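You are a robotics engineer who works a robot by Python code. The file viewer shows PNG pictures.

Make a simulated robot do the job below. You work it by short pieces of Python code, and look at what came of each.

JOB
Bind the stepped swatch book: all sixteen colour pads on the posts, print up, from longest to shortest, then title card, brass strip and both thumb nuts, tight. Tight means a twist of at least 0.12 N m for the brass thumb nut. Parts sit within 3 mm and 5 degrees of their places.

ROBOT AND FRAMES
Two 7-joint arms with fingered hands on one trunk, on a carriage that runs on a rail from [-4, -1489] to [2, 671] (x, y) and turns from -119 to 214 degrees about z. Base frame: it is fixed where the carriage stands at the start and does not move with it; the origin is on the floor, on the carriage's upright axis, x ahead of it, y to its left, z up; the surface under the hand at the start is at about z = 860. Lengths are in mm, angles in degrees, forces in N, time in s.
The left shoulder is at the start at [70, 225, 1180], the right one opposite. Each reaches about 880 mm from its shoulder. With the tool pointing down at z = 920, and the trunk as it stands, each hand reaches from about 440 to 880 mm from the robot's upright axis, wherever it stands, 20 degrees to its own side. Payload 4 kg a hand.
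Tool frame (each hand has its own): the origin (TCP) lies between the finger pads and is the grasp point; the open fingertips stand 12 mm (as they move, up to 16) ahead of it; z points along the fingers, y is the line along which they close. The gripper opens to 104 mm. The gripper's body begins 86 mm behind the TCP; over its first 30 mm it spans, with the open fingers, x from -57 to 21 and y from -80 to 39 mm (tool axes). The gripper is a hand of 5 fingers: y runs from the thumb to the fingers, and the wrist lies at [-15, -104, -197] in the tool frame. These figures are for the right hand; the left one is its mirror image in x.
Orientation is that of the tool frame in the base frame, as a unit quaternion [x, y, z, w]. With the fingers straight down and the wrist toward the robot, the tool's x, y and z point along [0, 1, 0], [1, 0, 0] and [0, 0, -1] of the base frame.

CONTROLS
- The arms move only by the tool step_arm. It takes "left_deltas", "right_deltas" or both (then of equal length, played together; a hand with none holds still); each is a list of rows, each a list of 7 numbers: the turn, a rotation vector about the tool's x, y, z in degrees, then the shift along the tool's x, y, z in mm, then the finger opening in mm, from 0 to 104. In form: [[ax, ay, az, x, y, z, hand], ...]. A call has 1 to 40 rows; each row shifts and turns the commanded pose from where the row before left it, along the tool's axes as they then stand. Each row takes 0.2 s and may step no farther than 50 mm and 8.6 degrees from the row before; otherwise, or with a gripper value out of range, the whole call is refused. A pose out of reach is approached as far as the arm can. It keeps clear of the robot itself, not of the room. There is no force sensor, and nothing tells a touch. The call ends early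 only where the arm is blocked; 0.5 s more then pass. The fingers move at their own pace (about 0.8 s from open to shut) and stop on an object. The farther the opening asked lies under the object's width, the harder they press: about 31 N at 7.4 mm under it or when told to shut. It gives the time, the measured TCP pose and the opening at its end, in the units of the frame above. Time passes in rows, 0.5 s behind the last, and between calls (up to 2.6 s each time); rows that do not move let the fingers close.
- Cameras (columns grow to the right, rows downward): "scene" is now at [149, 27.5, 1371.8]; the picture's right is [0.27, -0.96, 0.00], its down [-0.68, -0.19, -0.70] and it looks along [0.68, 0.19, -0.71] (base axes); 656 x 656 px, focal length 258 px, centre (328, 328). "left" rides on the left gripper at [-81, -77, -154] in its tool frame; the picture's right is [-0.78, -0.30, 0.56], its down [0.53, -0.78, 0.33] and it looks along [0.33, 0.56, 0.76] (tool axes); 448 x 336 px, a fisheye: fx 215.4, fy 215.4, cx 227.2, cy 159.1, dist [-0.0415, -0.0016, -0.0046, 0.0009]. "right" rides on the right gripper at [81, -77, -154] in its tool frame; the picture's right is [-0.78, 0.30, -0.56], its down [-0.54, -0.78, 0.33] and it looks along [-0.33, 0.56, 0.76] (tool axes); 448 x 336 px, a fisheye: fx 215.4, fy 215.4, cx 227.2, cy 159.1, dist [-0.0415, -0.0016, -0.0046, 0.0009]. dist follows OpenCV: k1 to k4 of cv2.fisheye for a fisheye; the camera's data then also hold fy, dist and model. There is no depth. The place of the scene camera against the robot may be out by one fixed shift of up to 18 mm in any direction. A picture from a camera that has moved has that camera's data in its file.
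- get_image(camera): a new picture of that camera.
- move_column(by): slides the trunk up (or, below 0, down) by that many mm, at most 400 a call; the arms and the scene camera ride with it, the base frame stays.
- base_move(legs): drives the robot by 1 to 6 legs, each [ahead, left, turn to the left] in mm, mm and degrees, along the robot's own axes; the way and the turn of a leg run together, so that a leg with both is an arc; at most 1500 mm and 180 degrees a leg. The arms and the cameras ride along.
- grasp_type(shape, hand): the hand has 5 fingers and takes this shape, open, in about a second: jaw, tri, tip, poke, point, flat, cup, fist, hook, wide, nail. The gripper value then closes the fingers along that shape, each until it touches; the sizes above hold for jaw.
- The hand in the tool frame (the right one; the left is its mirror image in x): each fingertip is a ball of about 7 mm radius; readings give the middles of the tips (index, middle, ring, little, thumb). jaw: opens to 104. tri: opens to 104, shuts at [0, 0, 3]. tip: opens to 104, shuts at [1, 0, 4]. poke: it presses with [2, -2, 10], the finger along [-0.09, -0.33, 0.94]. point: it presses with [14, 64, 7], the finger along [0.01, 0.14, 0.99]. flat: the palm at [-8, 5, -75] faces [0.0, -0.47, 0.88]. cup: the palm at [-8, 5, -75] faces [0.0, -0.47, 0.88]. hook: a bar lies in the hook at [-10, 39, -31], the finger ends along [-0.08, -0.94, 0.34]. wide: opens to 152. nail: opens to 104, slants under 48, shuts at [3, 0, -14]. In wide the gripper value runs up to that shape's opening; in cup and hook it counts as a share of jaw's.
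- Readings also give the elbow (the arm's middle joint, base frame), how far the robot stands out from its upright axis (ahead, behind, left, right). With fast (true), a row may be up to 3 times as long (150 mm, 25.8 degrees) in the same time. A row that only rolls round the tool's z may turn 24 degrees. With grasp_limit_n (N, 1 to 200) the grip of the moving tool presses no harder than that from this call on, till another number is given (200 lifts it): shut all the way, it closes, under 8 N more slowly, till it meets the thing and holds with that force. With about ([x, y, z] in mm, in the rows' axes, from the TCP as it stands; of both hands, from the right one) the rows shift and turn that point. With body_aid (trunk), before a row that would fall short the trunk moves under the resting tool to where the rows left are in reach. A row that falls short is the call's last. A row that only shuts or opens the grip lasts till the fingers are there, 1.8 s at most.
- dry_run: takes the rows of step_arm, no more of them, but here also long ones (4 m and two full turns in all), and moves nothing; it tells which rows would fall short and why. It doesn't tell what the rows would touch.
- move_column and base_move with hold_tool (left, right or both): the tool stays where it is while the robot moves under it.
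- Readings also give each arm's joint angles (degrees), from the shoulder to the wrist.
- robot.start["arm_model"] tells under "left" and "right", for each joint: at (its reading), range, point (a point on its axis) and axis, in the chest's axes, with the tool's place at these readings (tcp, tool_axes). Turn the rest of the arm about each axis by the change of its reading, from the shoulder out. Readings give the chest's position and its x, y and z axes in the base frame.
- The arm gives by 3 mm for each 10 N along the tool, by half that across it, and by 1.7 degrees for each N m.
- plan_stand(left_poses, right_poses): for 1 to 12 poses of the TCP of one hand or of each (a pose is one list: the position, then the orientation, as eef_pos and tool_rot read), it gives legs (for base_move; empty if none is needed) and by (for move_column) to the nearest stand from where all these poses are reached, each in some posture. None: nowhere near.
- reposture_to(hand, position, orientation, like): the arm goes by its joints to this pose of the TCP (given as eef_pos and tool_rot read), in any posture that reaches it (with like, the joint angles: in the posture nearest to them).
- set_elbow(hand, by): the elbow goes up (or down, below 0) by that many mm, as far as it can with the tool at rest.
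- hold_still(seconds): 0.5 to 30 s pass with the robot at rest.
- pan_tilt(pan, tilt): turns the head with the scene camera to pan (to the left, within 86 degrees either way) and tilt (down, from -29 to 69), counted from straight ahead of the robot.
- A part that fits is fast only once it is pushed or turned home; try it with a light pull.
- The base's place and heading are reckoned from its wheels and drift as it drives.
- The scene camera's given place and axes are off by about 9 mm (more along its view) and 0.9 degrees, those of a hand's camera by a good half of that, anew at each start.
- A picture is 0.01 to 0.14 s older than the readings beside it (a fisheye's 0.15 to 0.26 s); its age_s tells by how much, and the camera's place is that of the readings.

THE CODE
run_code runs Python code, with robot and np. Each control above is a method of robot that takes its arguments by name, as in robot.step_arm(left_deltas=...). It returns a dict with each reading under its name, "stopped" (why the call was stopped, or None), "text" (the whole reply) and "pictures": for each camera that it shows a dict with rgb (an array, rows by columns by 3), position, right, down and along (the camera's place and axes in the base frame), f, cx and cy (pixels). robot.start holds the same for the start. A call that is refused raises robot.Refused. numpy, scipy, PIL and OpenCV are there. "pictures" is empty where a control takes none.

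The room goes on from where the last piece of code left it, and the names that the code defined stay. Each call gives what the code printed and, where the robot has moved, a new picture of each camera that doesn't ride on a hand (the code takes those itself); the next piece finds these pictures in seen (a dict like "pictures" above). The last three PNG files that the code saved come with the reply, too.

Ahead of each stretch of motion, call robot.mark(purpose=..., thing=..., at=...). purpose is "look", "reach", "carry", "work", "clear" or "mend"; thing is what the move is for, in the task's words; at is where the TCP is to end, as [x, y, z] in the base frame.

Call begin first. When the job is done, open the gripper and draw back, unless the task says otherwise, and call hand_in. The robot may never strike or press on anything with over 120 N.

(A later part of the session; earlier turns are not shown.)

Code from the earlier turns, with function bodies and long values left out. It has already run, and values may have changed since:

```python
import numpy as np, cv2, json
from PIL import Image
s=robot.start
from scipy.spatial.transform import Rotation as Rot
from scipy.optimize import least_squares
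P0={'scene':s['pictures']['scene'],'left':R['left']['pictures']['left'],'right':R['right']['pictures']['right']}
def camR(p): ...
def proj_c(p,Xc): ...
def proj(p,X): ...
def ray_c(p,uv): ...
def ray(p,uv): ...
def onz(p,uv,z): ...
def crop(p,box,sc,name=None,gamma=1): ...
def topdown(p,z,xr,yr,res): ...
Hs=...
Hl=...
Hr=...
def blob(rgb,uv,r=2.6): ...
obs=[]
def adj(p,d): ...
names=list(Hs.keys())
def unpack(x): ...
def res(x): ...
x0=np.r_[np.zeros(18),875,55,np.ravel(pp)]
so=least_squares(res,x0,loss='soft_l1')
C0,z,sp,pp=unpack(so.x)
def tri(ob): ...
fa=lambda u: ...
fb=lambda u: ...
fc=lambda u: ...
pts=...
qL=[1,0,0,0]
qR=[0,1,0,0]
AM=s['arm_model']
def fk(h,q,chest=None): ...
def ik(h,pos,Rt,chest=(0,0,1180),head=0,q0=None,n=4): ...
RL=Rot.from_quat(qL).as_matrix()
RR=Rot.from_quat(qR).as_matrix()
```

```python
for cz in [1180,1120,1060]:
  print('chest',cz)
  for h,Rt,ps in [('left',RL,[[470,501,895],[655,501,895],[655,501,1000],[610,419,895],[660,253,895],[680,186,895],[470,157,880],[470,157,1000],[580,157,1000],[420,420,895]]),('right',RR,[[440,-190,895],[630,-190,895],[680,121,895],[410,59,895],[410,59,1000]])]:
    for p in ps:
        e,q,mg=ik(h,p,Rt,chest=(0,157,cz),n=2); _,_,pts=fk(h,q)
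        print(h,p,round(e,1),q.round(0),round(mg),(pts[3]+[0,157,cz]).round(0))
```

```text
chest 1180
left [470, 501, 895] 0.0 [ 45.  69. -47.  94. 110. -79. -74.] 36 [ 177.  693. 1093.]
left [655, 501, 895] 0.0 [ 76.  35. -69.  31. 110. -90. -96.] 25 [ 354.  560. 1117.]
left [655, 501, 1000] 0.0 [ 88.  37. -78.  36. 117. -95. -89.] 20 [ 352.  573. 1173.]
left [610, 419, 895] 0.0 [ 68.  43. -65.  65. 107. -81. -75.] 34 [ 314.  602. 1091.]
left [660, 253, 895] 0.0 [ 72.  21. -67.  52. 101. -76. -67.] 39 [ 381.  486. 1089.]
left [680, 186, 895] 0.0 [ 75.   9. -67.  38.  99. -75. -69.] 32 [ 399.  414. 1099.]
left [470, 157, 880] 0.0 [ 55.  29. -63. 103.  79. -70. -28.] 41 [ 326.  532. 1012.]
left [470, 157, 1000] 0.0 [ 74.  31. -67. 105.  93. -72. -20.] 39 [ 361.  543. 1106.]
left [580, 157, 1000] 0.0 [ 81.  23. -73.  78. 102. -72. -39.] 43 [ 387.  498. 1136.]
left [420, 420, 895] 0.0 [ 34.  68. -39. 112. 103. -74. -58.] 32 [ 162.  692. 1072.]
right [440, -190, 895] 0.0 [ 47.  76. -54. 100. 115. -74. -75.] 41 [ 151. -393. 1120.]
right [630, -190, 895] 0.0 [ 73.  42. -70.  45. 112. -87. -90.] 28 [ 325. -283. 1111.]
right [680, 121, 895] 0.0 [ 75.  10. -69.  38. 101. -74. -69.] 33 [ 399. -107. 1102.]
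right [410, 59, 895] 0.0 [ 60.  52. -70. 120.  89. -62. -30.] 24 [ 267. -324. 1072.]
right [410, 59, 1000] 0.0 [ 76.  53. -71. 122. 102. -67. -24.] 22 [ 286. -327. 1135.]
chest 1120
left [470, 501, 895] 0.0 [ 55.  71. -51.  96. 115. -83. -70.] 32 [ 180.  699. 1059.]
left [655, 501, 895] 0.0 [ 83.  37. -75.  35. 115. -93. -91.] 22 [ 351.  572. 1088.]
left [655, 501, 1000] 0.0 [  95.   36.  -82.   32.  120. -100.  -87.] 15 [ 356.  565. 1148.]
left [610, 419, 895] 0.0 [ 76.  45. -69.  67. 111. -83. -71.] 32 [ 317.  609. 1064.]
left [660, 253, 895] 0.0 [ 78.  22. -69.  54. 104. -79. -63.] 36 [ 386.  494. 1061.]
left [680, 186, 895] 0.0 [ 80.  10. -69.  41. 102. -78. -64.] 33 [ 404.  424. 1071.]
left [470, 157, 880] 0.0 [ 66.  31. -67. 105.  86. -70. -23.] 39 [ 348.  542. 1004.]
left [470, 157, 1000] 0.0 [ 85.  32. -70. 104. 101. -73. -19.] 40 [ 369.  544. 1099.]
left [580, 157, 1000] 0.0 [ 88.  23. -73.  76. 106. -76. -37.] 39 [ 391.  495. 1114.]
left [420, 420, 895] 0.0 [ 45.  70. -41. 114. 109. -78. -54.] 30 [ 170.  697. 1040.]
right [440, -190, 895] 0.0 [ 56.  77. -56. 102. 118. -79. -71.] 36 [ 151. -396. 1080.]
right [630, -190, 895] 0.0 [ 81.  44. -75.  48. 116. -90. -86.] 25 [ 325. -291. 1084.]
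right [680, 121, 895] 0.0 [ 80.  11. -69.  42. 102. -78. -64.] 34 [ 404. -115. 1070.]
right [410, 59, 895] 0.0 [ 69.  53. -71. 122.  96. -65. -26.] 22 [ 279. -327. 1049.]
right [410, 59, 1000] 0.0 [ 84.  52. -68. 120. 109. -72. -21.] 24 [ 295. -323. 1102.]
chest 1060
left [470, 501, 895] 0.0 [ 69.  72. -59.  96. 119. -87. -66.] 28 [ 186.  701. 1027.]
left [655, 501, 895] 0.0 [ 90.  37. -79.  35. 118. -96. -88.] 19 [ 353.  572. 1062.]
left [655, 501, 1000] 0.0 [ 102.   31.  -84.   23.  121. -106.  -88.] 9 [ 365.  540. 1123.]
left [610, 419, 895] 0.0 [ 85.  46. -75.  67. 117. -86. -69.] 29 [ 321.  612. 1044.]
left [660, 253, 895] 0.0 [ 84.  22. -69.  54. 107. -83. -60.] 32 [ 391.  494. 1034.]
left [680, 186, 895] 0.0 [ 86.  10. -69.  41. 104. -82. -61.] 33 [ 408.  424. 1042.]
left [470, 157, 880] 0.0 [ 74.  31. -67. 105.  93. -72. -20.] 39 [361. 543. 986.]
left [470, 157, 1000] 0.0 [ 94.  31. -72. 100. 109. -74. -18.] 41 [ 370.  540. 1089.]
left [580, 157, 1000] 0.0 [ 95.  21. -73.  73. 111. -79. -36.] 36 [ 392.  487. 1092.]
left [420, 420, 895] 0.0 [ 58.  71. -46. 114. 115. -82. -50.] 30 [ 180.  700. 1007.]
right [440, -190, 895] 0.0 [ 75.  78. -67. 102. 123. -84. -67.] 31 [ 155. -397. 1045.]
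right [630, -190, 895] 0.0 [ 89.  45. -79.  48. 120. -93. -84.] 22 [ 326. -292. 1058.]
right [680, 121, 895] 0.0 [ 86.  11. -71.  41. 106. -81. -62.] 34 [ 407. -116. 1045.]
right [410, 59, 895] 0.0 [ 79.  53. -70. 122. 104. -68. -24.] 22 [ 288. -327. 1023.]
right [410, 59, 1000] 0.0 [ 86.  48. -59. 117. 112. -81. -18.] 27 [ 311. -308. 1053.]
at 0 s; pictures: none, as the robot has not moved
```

```python
robot.mark(purpose="reach",thing="black colour pad (stand in line with the posts)",at=[538,526,1120])
r=robot.base_move(legs=[[0,158,0]])
print(r['text'])
robot.mark(purpose="look",thing="posts and colour pads",at=[538,526,1120])
r=robot.pan_tilt(pan=0,tilt=50)
print(r['text'])
P1={}
for c in ['scene','left','right']:
    rr=robot.get_image(camera=c); P1[c]=rr['pictures'][c]
    print({k:v for k,v in P1[c].items() if k in('position','right','down','along')})
for c in ['left','right']: Image.fromarray(P1[c]['rgb']).resize((1344,1008),Image.LANCZOS).save(c+'.png')
r1=r
```

```text
clock: 1.9
left_eef_pos: [538.0, 527.8, 1119.4]
left_tool_rot: [0.707, 0.707, 0.0, 0.001]
left_width: 103.5
left_shape: jaw
left_fingertips: [[-6.4, 58.2, 3.6], [11.8, 59.2, 4.1], [27.1, 59.4, 0.4], [42.8, 57.2, -18.9], [0.1, -58.9, 2.5]]
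left_joint angles: [55.3, 53.2, -14.4, 108.5, 58.3, -106.8, 24.4]
left_elbow: [250.4, 655.9, 1075.4]
right_eef_pos: [615.8, 7.9, 1157.8]
right_tool_rot: [0.708, 0.707, -0.001, 0.001]
right_width: 103.8
right_shape: jaw
right_fingertips: [[5.6, 57.5, 3.0], [-11.0, 59.5, 3.5], [-28.1, 58.5, 0.9], [-43.1, 56.9, -19.4], [-0.3, -59.1, 2.4]]
right_joint angles: [95.1, 35.8, -66.6, 94.6, 64.9, -95.1, 52.4]
right_elbow: [356.4, -248.5, 1214.1]
trunk travel left (down, up): [-675.0, 265.0]
robot x, y, heading: [0.6, 157.4, 0.0]
stands out: [691.0, 228.0, 732.0, 1868.0]
chest position: [1.3, 160.1, 1179.8]
chest axes: [[1.0, -0.0005, -0.0003], [0.0005, 1.0, -0.0014], [0.0003, 0.0014, 1.0]]
head pan, tilt: [15.5, 45.3]
clock: 3.0
left_eef_pos: [538.9, 526.2, 1120.9]
left_tool_rot: [0.707, 0.707, 0.0, 0.0]
left_width: 103.5
left_shape: jaw
left_fingertips: [[-6.4, 58.2, 3.6], [11.8, 59.2, 4.1], [27.1, 59.4, 0.4], [42.8, 57.2, -18.9], [0.1, -58.9, 2.5]]
left_joint angles: [55.2, 53.2, -14.4, 108.5, 58.3, -106.8, 24.4]
left_elbow: [250.4, 655.9, 1075.4]
right_eef_pos: [614.7, 6.8, 1158.9]
right_tool_rot: [0.708, 0.707, 0.0, 0.001]
right_width: 103.8
right_shape: jaw
right_fingertips: [[5.6, 57.5, 3.0], [-11.0, 59.5, 3.5], [-28.1, 58.5, 0.9], [-43.1, 56.9, -19.4], [-0.3, -59.1, 2.4]]
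right_joint angles: [95.2, 35.8, -66.6, 94.6, 64.9, -95.1, 52.4]
right_elbow: [356.4, -248.5, 1214.1]
trunk travel left (down, up): [-675.0, 265.0]
robot x, y, heading: [0.6, 157.7, 0.0]
stands out: [690.0, 228.0, 732.0, 1869.0]
chest position: [0.9, 159.5, 1181.3]
chest axes: [[1.0, -0.0007, 0.0], [0.0007, 1.0, 0.0], [0.0, 0.0, 1.0]]
head pan, tilt: [0.1, 49.9]
{'position': array([ 147.8,  159.3, 1363.7]), 'right': array([ 0., -1.,  0.]), 'down': array([-0.76, -0.  , -0.64]), 'along': array([ 0.64,  0.  , -0.76])}
{'position': array([ 461.4,  444.3, 1275. ]), 'right': array([-0.3 , -0.78, -0.56]), 'down': array([-0.78,  0.54, -0.33]), 'along': array([ 0.56,  0.33, -0.76])}
{'position': array([ 538. ,   87.7, 1312.8]), 'right': array([ 0.29, -0.78,  0.56]), 'down': array([-0.78, -0.53, -0.33]), 'along': array([ 0.56, -0.34, -0.76])}
at 3 s; pictures: scene, left.png, right.png
```

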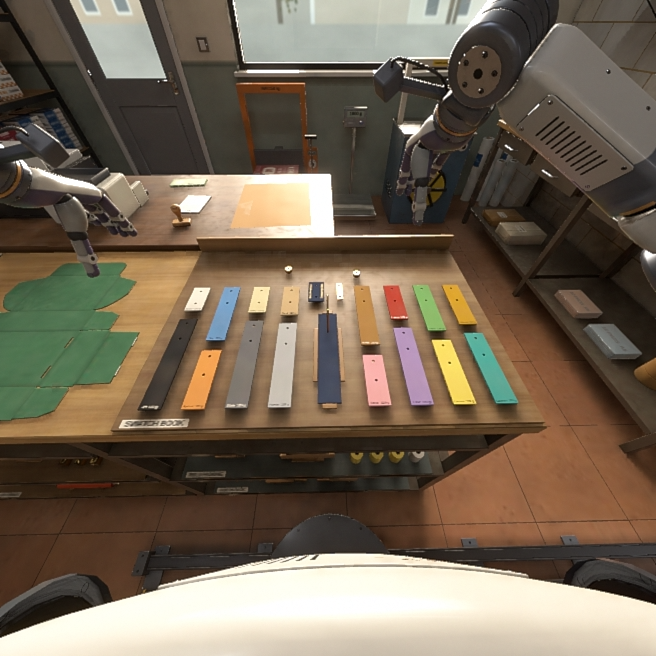

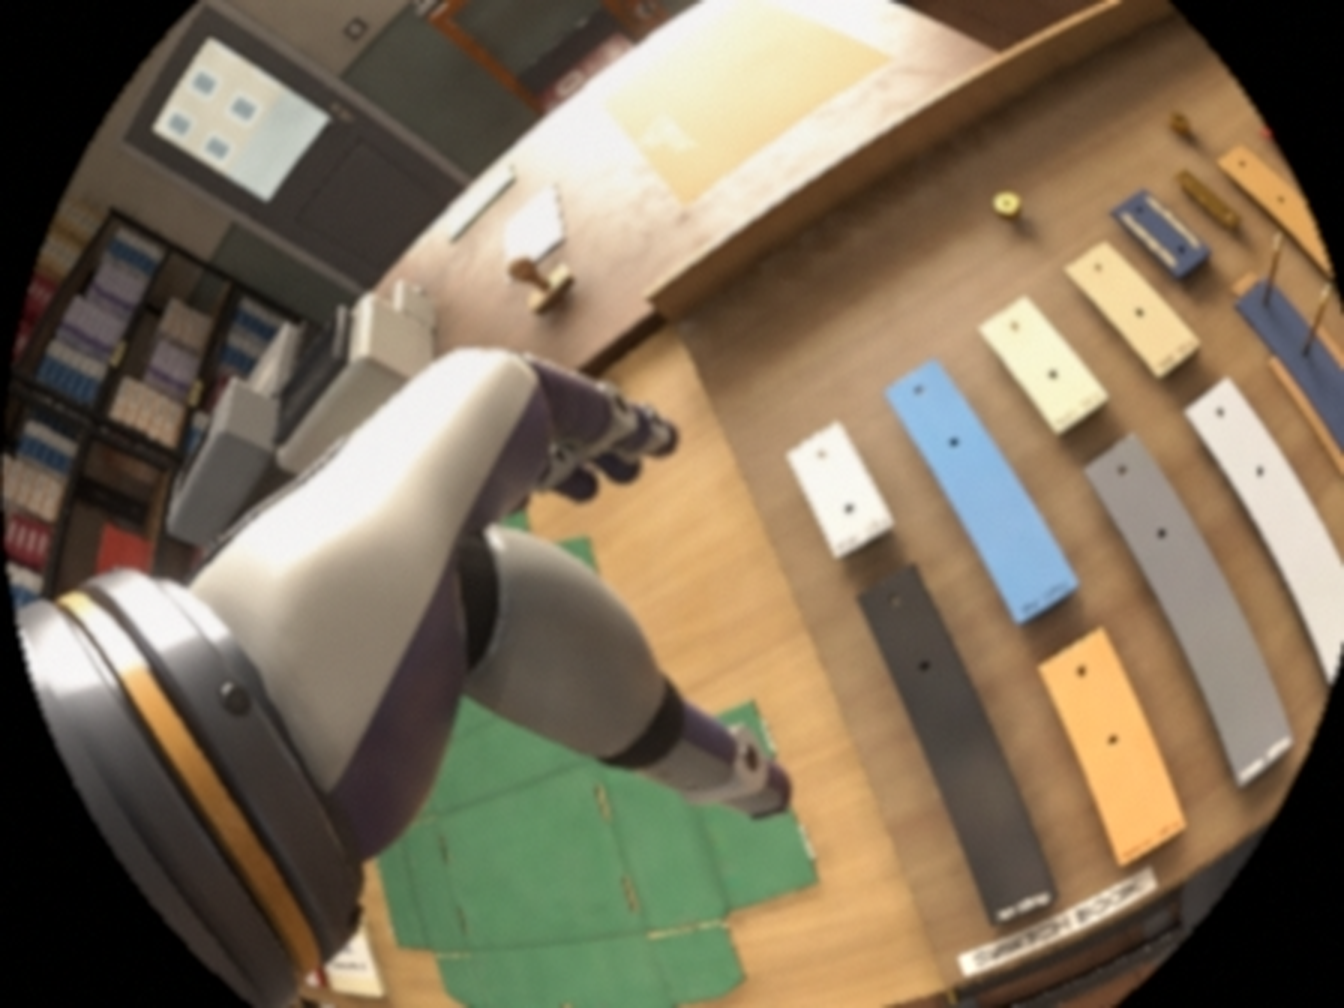

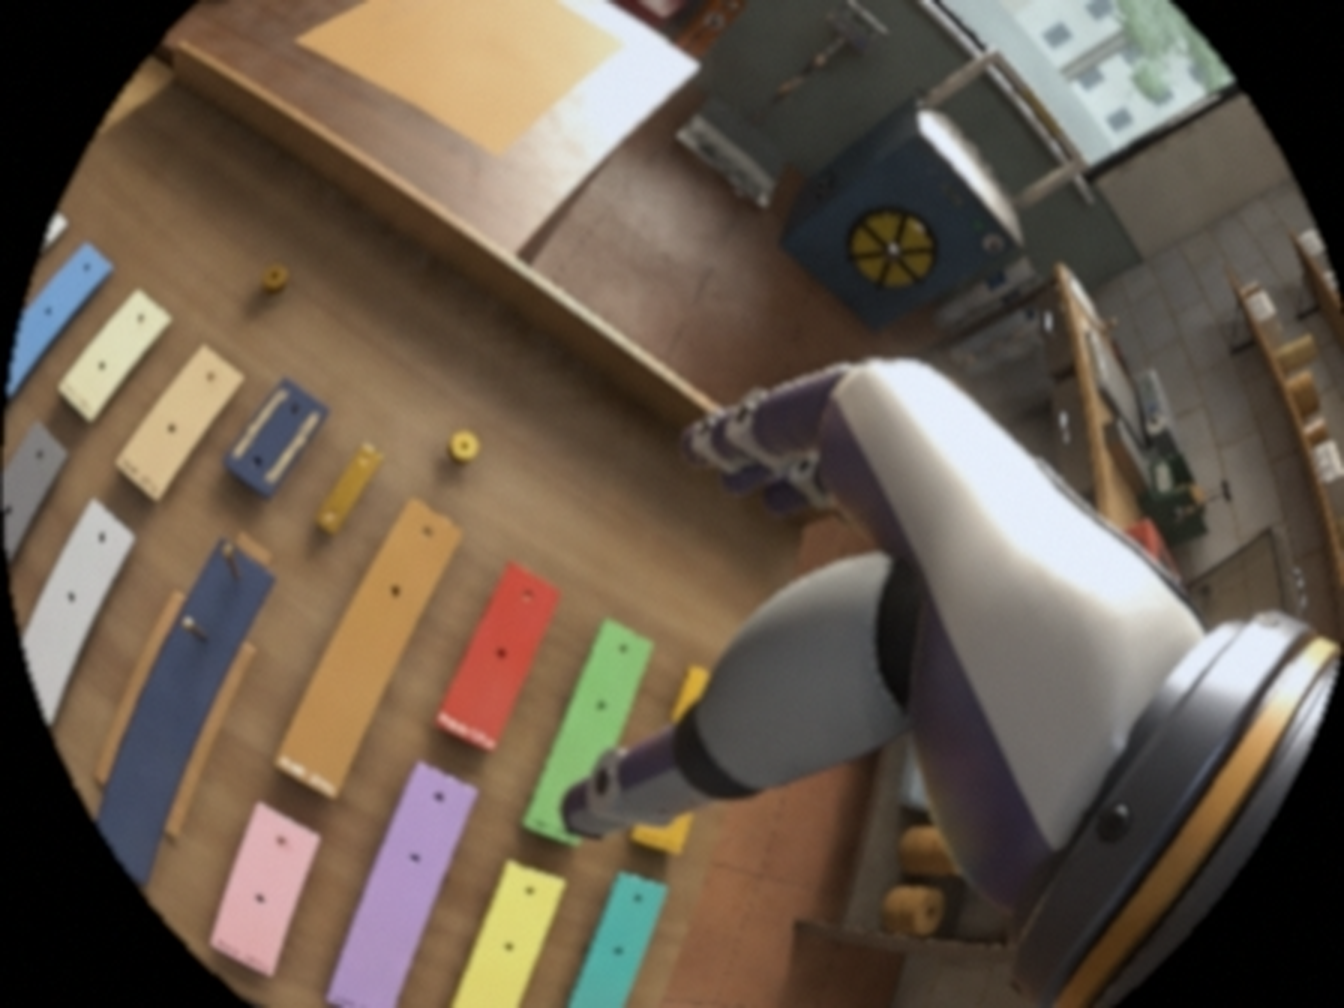

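```python
robot.mark(purpose="reach",thing="black colour pad",at=[480,501,960])
r=robot.grasp_type(shape='tri',hand='left'); 
r=robot.grasp_type(shape='tri',hand='right'); print(r['text'])
rr=robot.get_image(camera='left'); Image.fromarray(rr['pictures']['left']['rgb']).resize((1344,1008),Image.LANCZOS).save('left.png')
print(robot.dry_run(left_deltas=[[0,0,8,40,0,0,64]])['text'])
```

```text
clock: 4.8
left_eef_pos: [538.9, 526.1, 1121.0]
left_tool_rot: [0.707, 0.707, 0.0, 0.0]
left_width: 102.0
left_shape: tri
left_fingertips: [[-9.3, 58.1, 2.7], [9.0, 59.2, 4.4], [24.4, -6.6, -54.4], [36.5, -9.1, -62.5], [-0.1, -59.6, 2.6]]
left_joint angles: [55.2, 53.2, -14.4, 108.5, 58.3, -106.8, 24.4]
left_elbow: [250.4, 655.9, 1075.4]
right_eef_pos: [614.7, 6.8, 1158.9]
right_tool_rot: [0.708, 0.707, 0.0, 0.001]
right_width: 101.9
right_shape: tri
right_fingertips: [[9.1, 58.2, 2.4], [-8.6, 58.5, 3.3], [-25.0, -7.8, -51.2], [-36.0, -9.2, -56.7], [-0.3, -59.1, 2.4]]
right_joint angles: [95.2, 35.8, -66.6, 94.6, 64.9, -95.1, 52.4]
right_elbow: [356.4, -248.5, 1214.1]
trunk travel left (down, up): [-675.0, 265.0]
robot x, y, heading: [0.6, 157.6, 0.0]
stands out: [690.0, 228.0, 732.0, 1869.0]
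chest position: [0.9, 159.4, 1181.3]
chest axes: [[1.0, -0.0008, 0.0], [0.0008, 1.0, 0.0], [0.0, 0.0, 1.0]]
head pan, tilt: [0.1, 49.9]
every row is in reach
left fingertips at the last pose, as now bent (base frame): [[594.0, 548.0, 1117.0], [598.0, 566.0, 1116.0], [535.0, 591.0, 1175.0], [534.0, 602.0, 1182.0], [479.0, 574.0, 1118.0]]
at 5 s; pictures: scene, left.png
```

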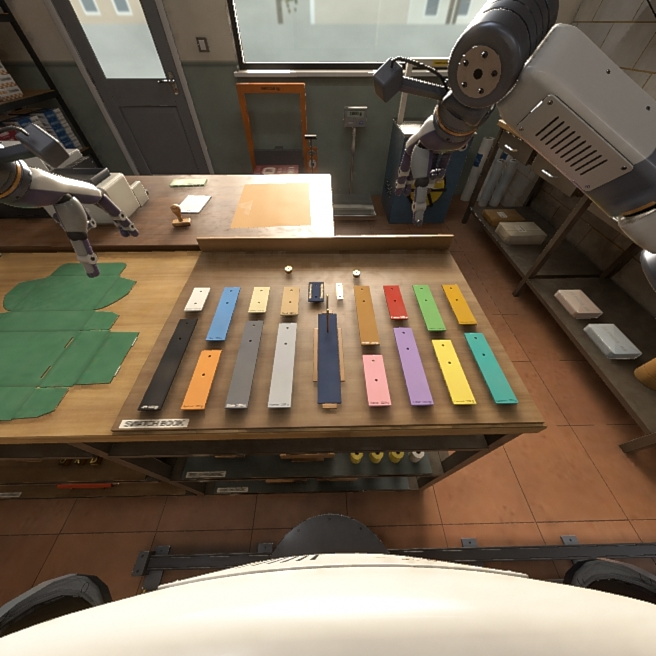

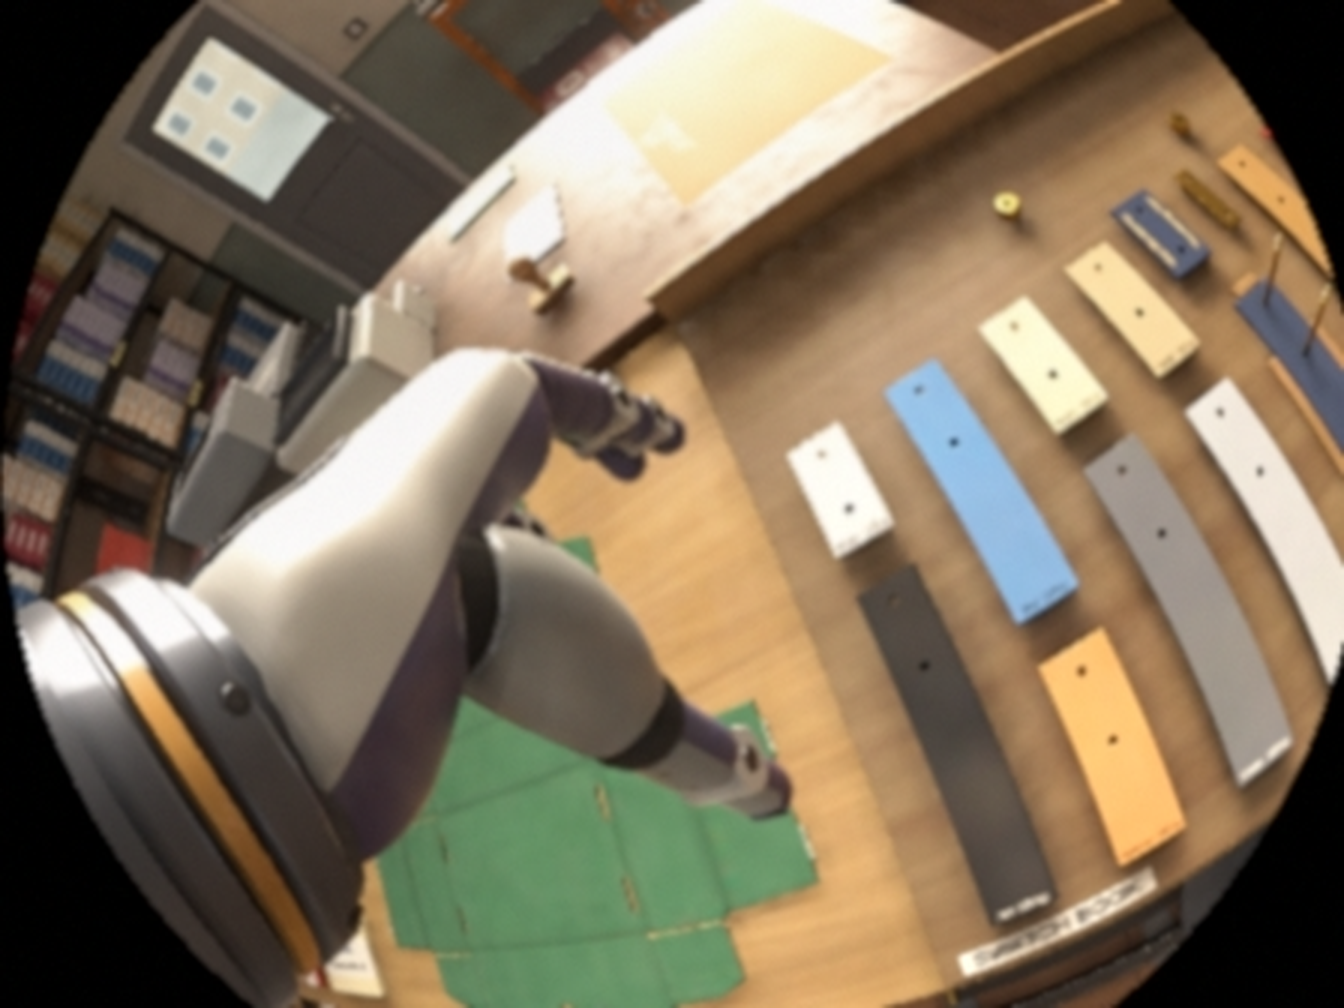

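```python
R0=np.array([[0,1,0],[1,0,0],[0,0,-1.]]).T
CMD={'left':[np.array([538.5,526.2,1120.5]),R0.copy(),102.],'right':[np.array([615.,6.8,1158.4]),R0.copy(),102.]}
LOG=[]; FR=[]
def Rz(a): return Rot.from_euler('z',a,degrees=True).as_matrix()
def ease(t): return t*t*(3-2*t)
def path(h,wps,vmax=42,wmax=8.0,nmin=2,n=None):
    """wps: list of (pos,R,width); one flowing path through them, eased at the ends"""
    from scipy.interpolate import PchipInterpolator
    K=[CMD[h]]+[[np.array(p,float),Rm,w] for p,Rm,w in wps]
    d=[max(np.linalg.norm(b[0]-a[0])/vmax,np.degrees(Rot.from_matrix(a[1].T@b[1]).magnitude())/wmax,1e-3) for a,b in zip(K,K[1:])]
    u=np.r_[0,np.cumsum(d)]
    rv=[np.zeros(3)]
    for a,b in zip(K,K[1:]): rv.append(rv[-1]+Rot.from_matrix(b[1]@a[1].T).as_rotvec())
    f=PchipInterpolator(u,np.array([np.r_[k[0],v,k[2]] for k,v in zip(K,rv)]))
    N=n or max(nmin,int(np.ceil(u[-1]*1.25)))
    while True:
        t=np.arange(1,N+1)/N; t=0.5*t+0.5*ease(t); o=f(t*u[-1])
        out=[[a[:3],Rot.from_rotvec(a[3:6]).as_matrix()@K[0][1],a[6]] for a in o]; out[-1]=K[-1]
        rw=np.array(rows(K[0],out))
        if np.linalg.norm(rw[:,:3],axis=1).max()<8.5 and np.linalg.norm(rw[:,3:6],axis=1).max()<49: return out
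        N+=1
def rows(c,poses):
    o=[]
    for k in poses:
        o.append([float(v) for v in np.r_[np.degrees(Rot.from_matrix(c[1].T@k[1]).as_rotvec()),c[1].T@(k[0]-c[0]),k[2]]]); c=k
    return o
def play(left=None,right=None,quiet=False,**kw):
    global LAST
    n=max(len(x) for x in (left,right) if x is not None); a={}; ps={}
    for h,x in (('left',left),('right',right)):
        if x is not None:
            x=list(x)+[x[-1]]*(n-len(x)); ps[h]=x; a[h+'_deltas']=rows(CMD[h],x)
    r=robot.step_arm(**a,**kw); LAST=r
    for h,x in ps.items():
        CMD[h]=[np.array(x[-1][0],float),x[-1][1].copy(),x[-1][2]]
        e=np.array(r[h+'_eef_pos'])-CMD[h][0]; er=np.degrees(Rot.from_matrix(Rot.from_quat(r[h+'_tool_rot']).as_matrix()@CMD[h][1].T).as_rotvec())
        LOG.append((h,CMD[h][0].copy(),e,er))
        if not quiet: print(h,'cmd',CMD[h][0],'err',e,'rot',er,'w',r[h+'_width'],'t',r['clock'],'n',n)
    if r['stopped']: print('STOPPED',r['stopped'],r['text'])
    return r
def snap(cam,tag=''):
    r=robot.get_image(camera=cam); p=dict(r['pictures'][cam]); p['cam']=cam; p['tag']=tag
    if cam!='scene': p['cmd']=[CMD[cam][0].copy(),CMD[cam][1].copy()]; p['tips']=LAST.get(cam+'_fingertips')
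    FR.append(p); return p
def show(p,name,sc=3): Image.fromarray(p['rgb']).resize((p['rgb'].shape[1]*sc,p['rgb'].shape[0]*sc),Image.LANCZOS).save(name)
for c in P1: p=dict(P1[c]); p['cam']=c; p['tag']='P1'; FR.append(p)
pl=path('left',[([480,501,950],RL,64)]); pr=path('right',[([600,-10,985],RR,64)])
print(len(pl),len(pr))
print(robot.dry_run(left_deltas=rows(CMD['left'],pl),right_deltas=rows(CMD['right'],pr))['text'])
```

```text
15 15
every row is in reach
left fingertips at the last pose, as now bent (base frame): [[471.0, 442.0, 947.0], [489.0, 441.0, 946.0], [505.0, 507.0, 1005.0], [516.0, 509.0, 1012.0], [480.0, 560.0, 948.0]]
right fingertips at the last pose, as now bent (base frame): [[591.0, 48.0, 982.0], [609.0, 49.0, 981.0], [625.0, -18.0, 1036.0], [636.0, -19.0, 1041.0], [600.0, -69.0, 983.0]]
at 5 s; pictures: scene
```

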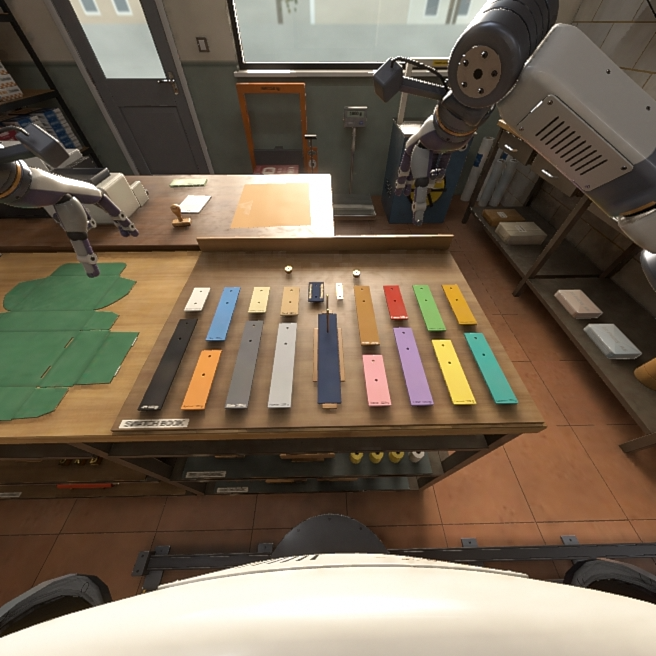

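```python
robot.mark(purpose="reach",thing="black colour pad",at=[462,501,945])
pl=path('left',[([462,501,945],RL,64)]); pr=path('right',[([625,10,965],RR,64)],n=len(pl))
r=play(left=pl,right=pr); print(r['text'])
a=snap('left','hover black'); b=snap('right','wait'); c=snap('scene','hover black')
show(a,'left.png'); show(b,'right.png')
```

```text
left cmd [462. 501. 945.] err [ 1.3  0.1 -0.6] rot [ 0.   -0.11  0.  ] w 65.4 t 8.3 n 15
right cmd [625.  10. 965.] err [ 0.7 -0.6 -0.3] rot [ 0.23  0.11 -0.23] w 64.7 t 8.3 n 15
clock: 8.3
left_eef_pos: [463.3, 501.1, 944.4]
left_tool_rot: [1.0, 0.0, 0.001, 0.0]
left_width: 65.4
left_shape: tri
left_fingertips: [[-8.6, 38.8, 3.9], [9.1, 39.4, 4.2], [24.4, -6.6, -54.4], [36.2, -7.9, -61.7], [-0.2, -40.3, 2.8]]
left_joint angles: [29.9, 56.6, -13.0, 97.7, 98.5, -99.3, -64.8]
left_elbow: [183.8, 665.6, 1027.9]
right_eef_pos: [625.7, 9.4, 964.7]
right_tool_rot: [0.002, 1.0, 0.002, -0.001]
right_width: 64.7
right_shape: tri
right_fingertips: [[9.9, 39.3, 3.3], [-8.6, 40.6, 4.1], [-25.3, -7.4, -56.2], [-36.3, -8.1, -62.5], [0.4, -40.0, 3.1]]
right_joint angles: [72.5, 32.1, -60.4, 67.5, 100.4, -83.0, -59.1]
right_elbow: [358.7, -232.2, 1101.2]
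left joints allow a turn about the tool's z of: [120.0, -140.0]
right joints allow a turn about the tool's z of: [240.0, -60.0]
trunk travel left (down, up): [-675.0, 265.0]
robot x, y, heading: [0.6, 157.7, 0.0]
stands out: [691.0, 228.0, 732.0, 1869.0]
chest position: [1.3, 158.9, 1182.6]
chest axes: [[1.0, -0.0008, -0.0002], [0.0008, 1.0, 0.0], [0.0002, 0.0, 1.0]]
head pan, tilt: [0.1, 49.9]
at 8 s; pictures: scene, left.png, right.png
```

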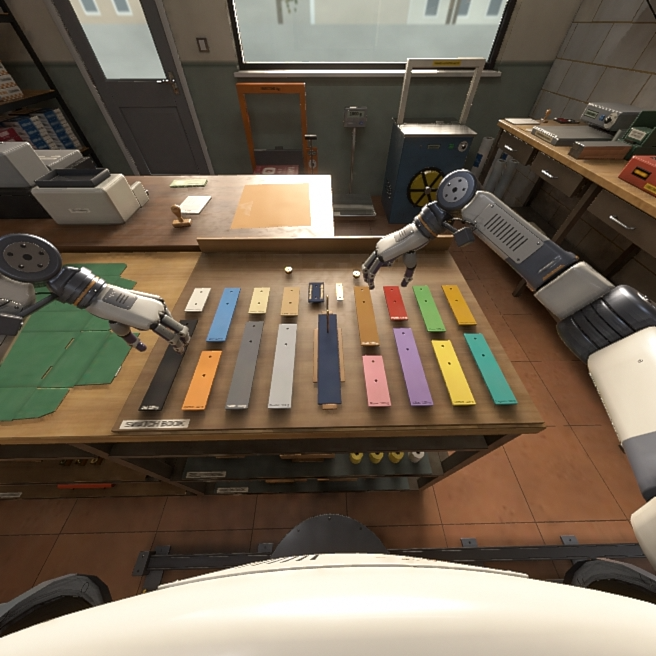

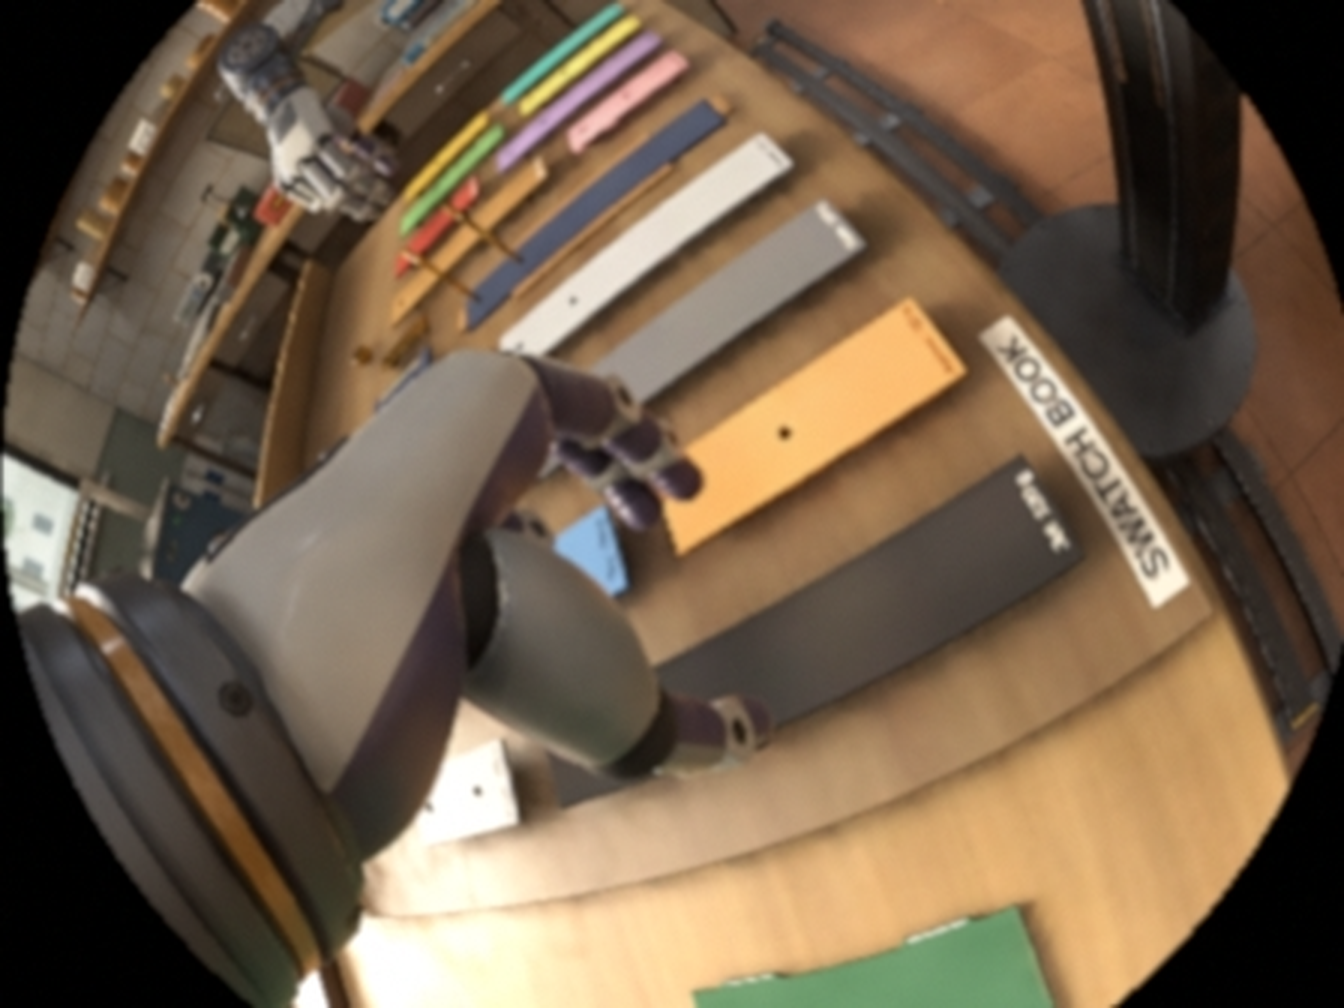

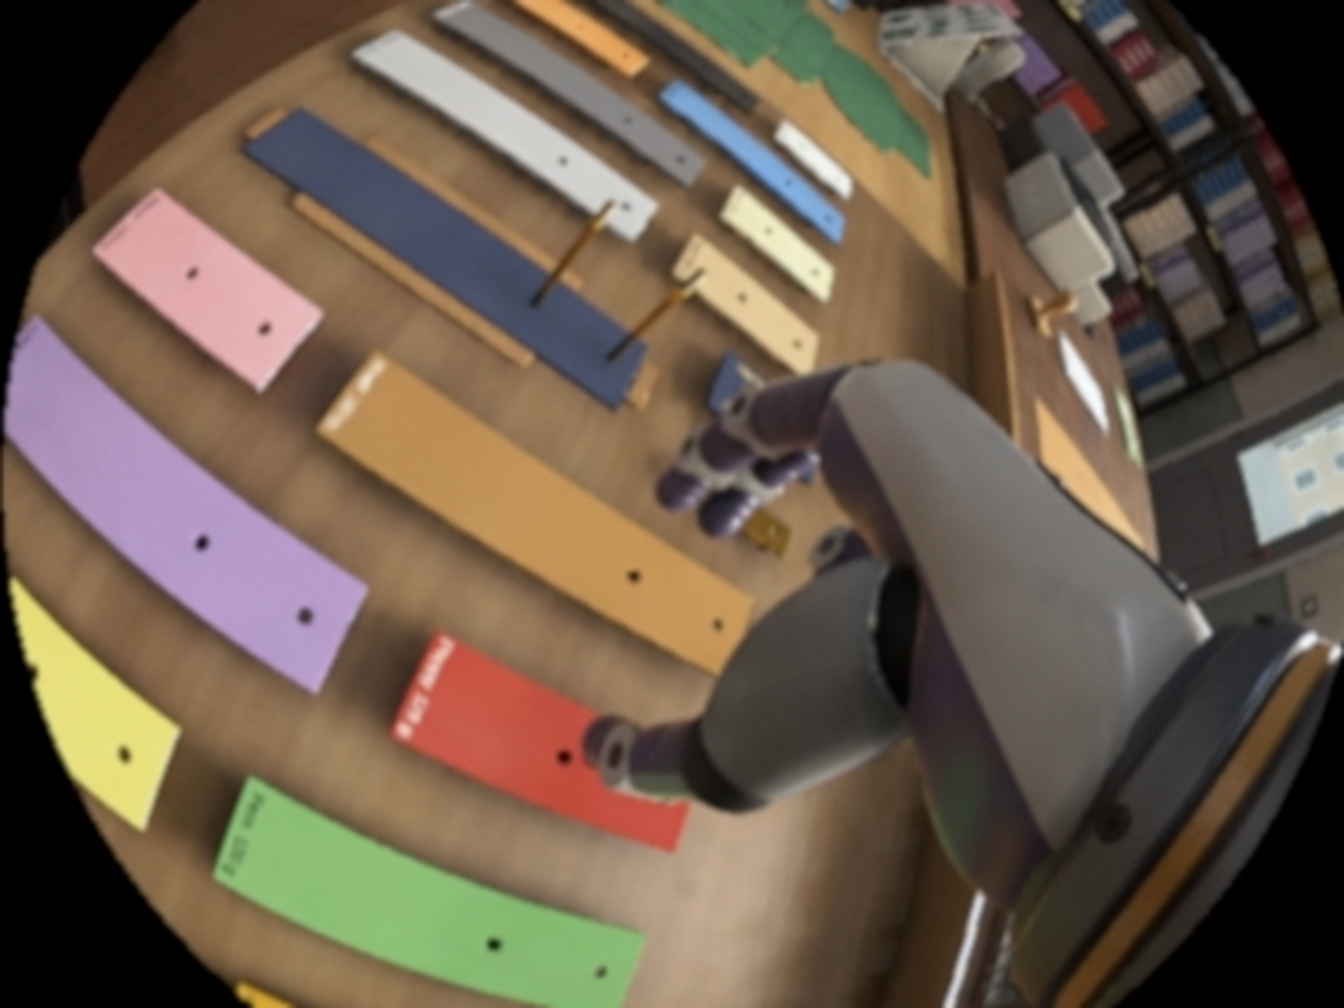

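```python
crop(b,(160,55,250,145),12,'a.png',0.8)
crop(b,(20,55,140,240),7,'b.png',0.8)
crop(a,(115,0,300,130),8,'c.png',0.7);
```

```text
at 8 s; pictures: a.png, b.png, c.png
```

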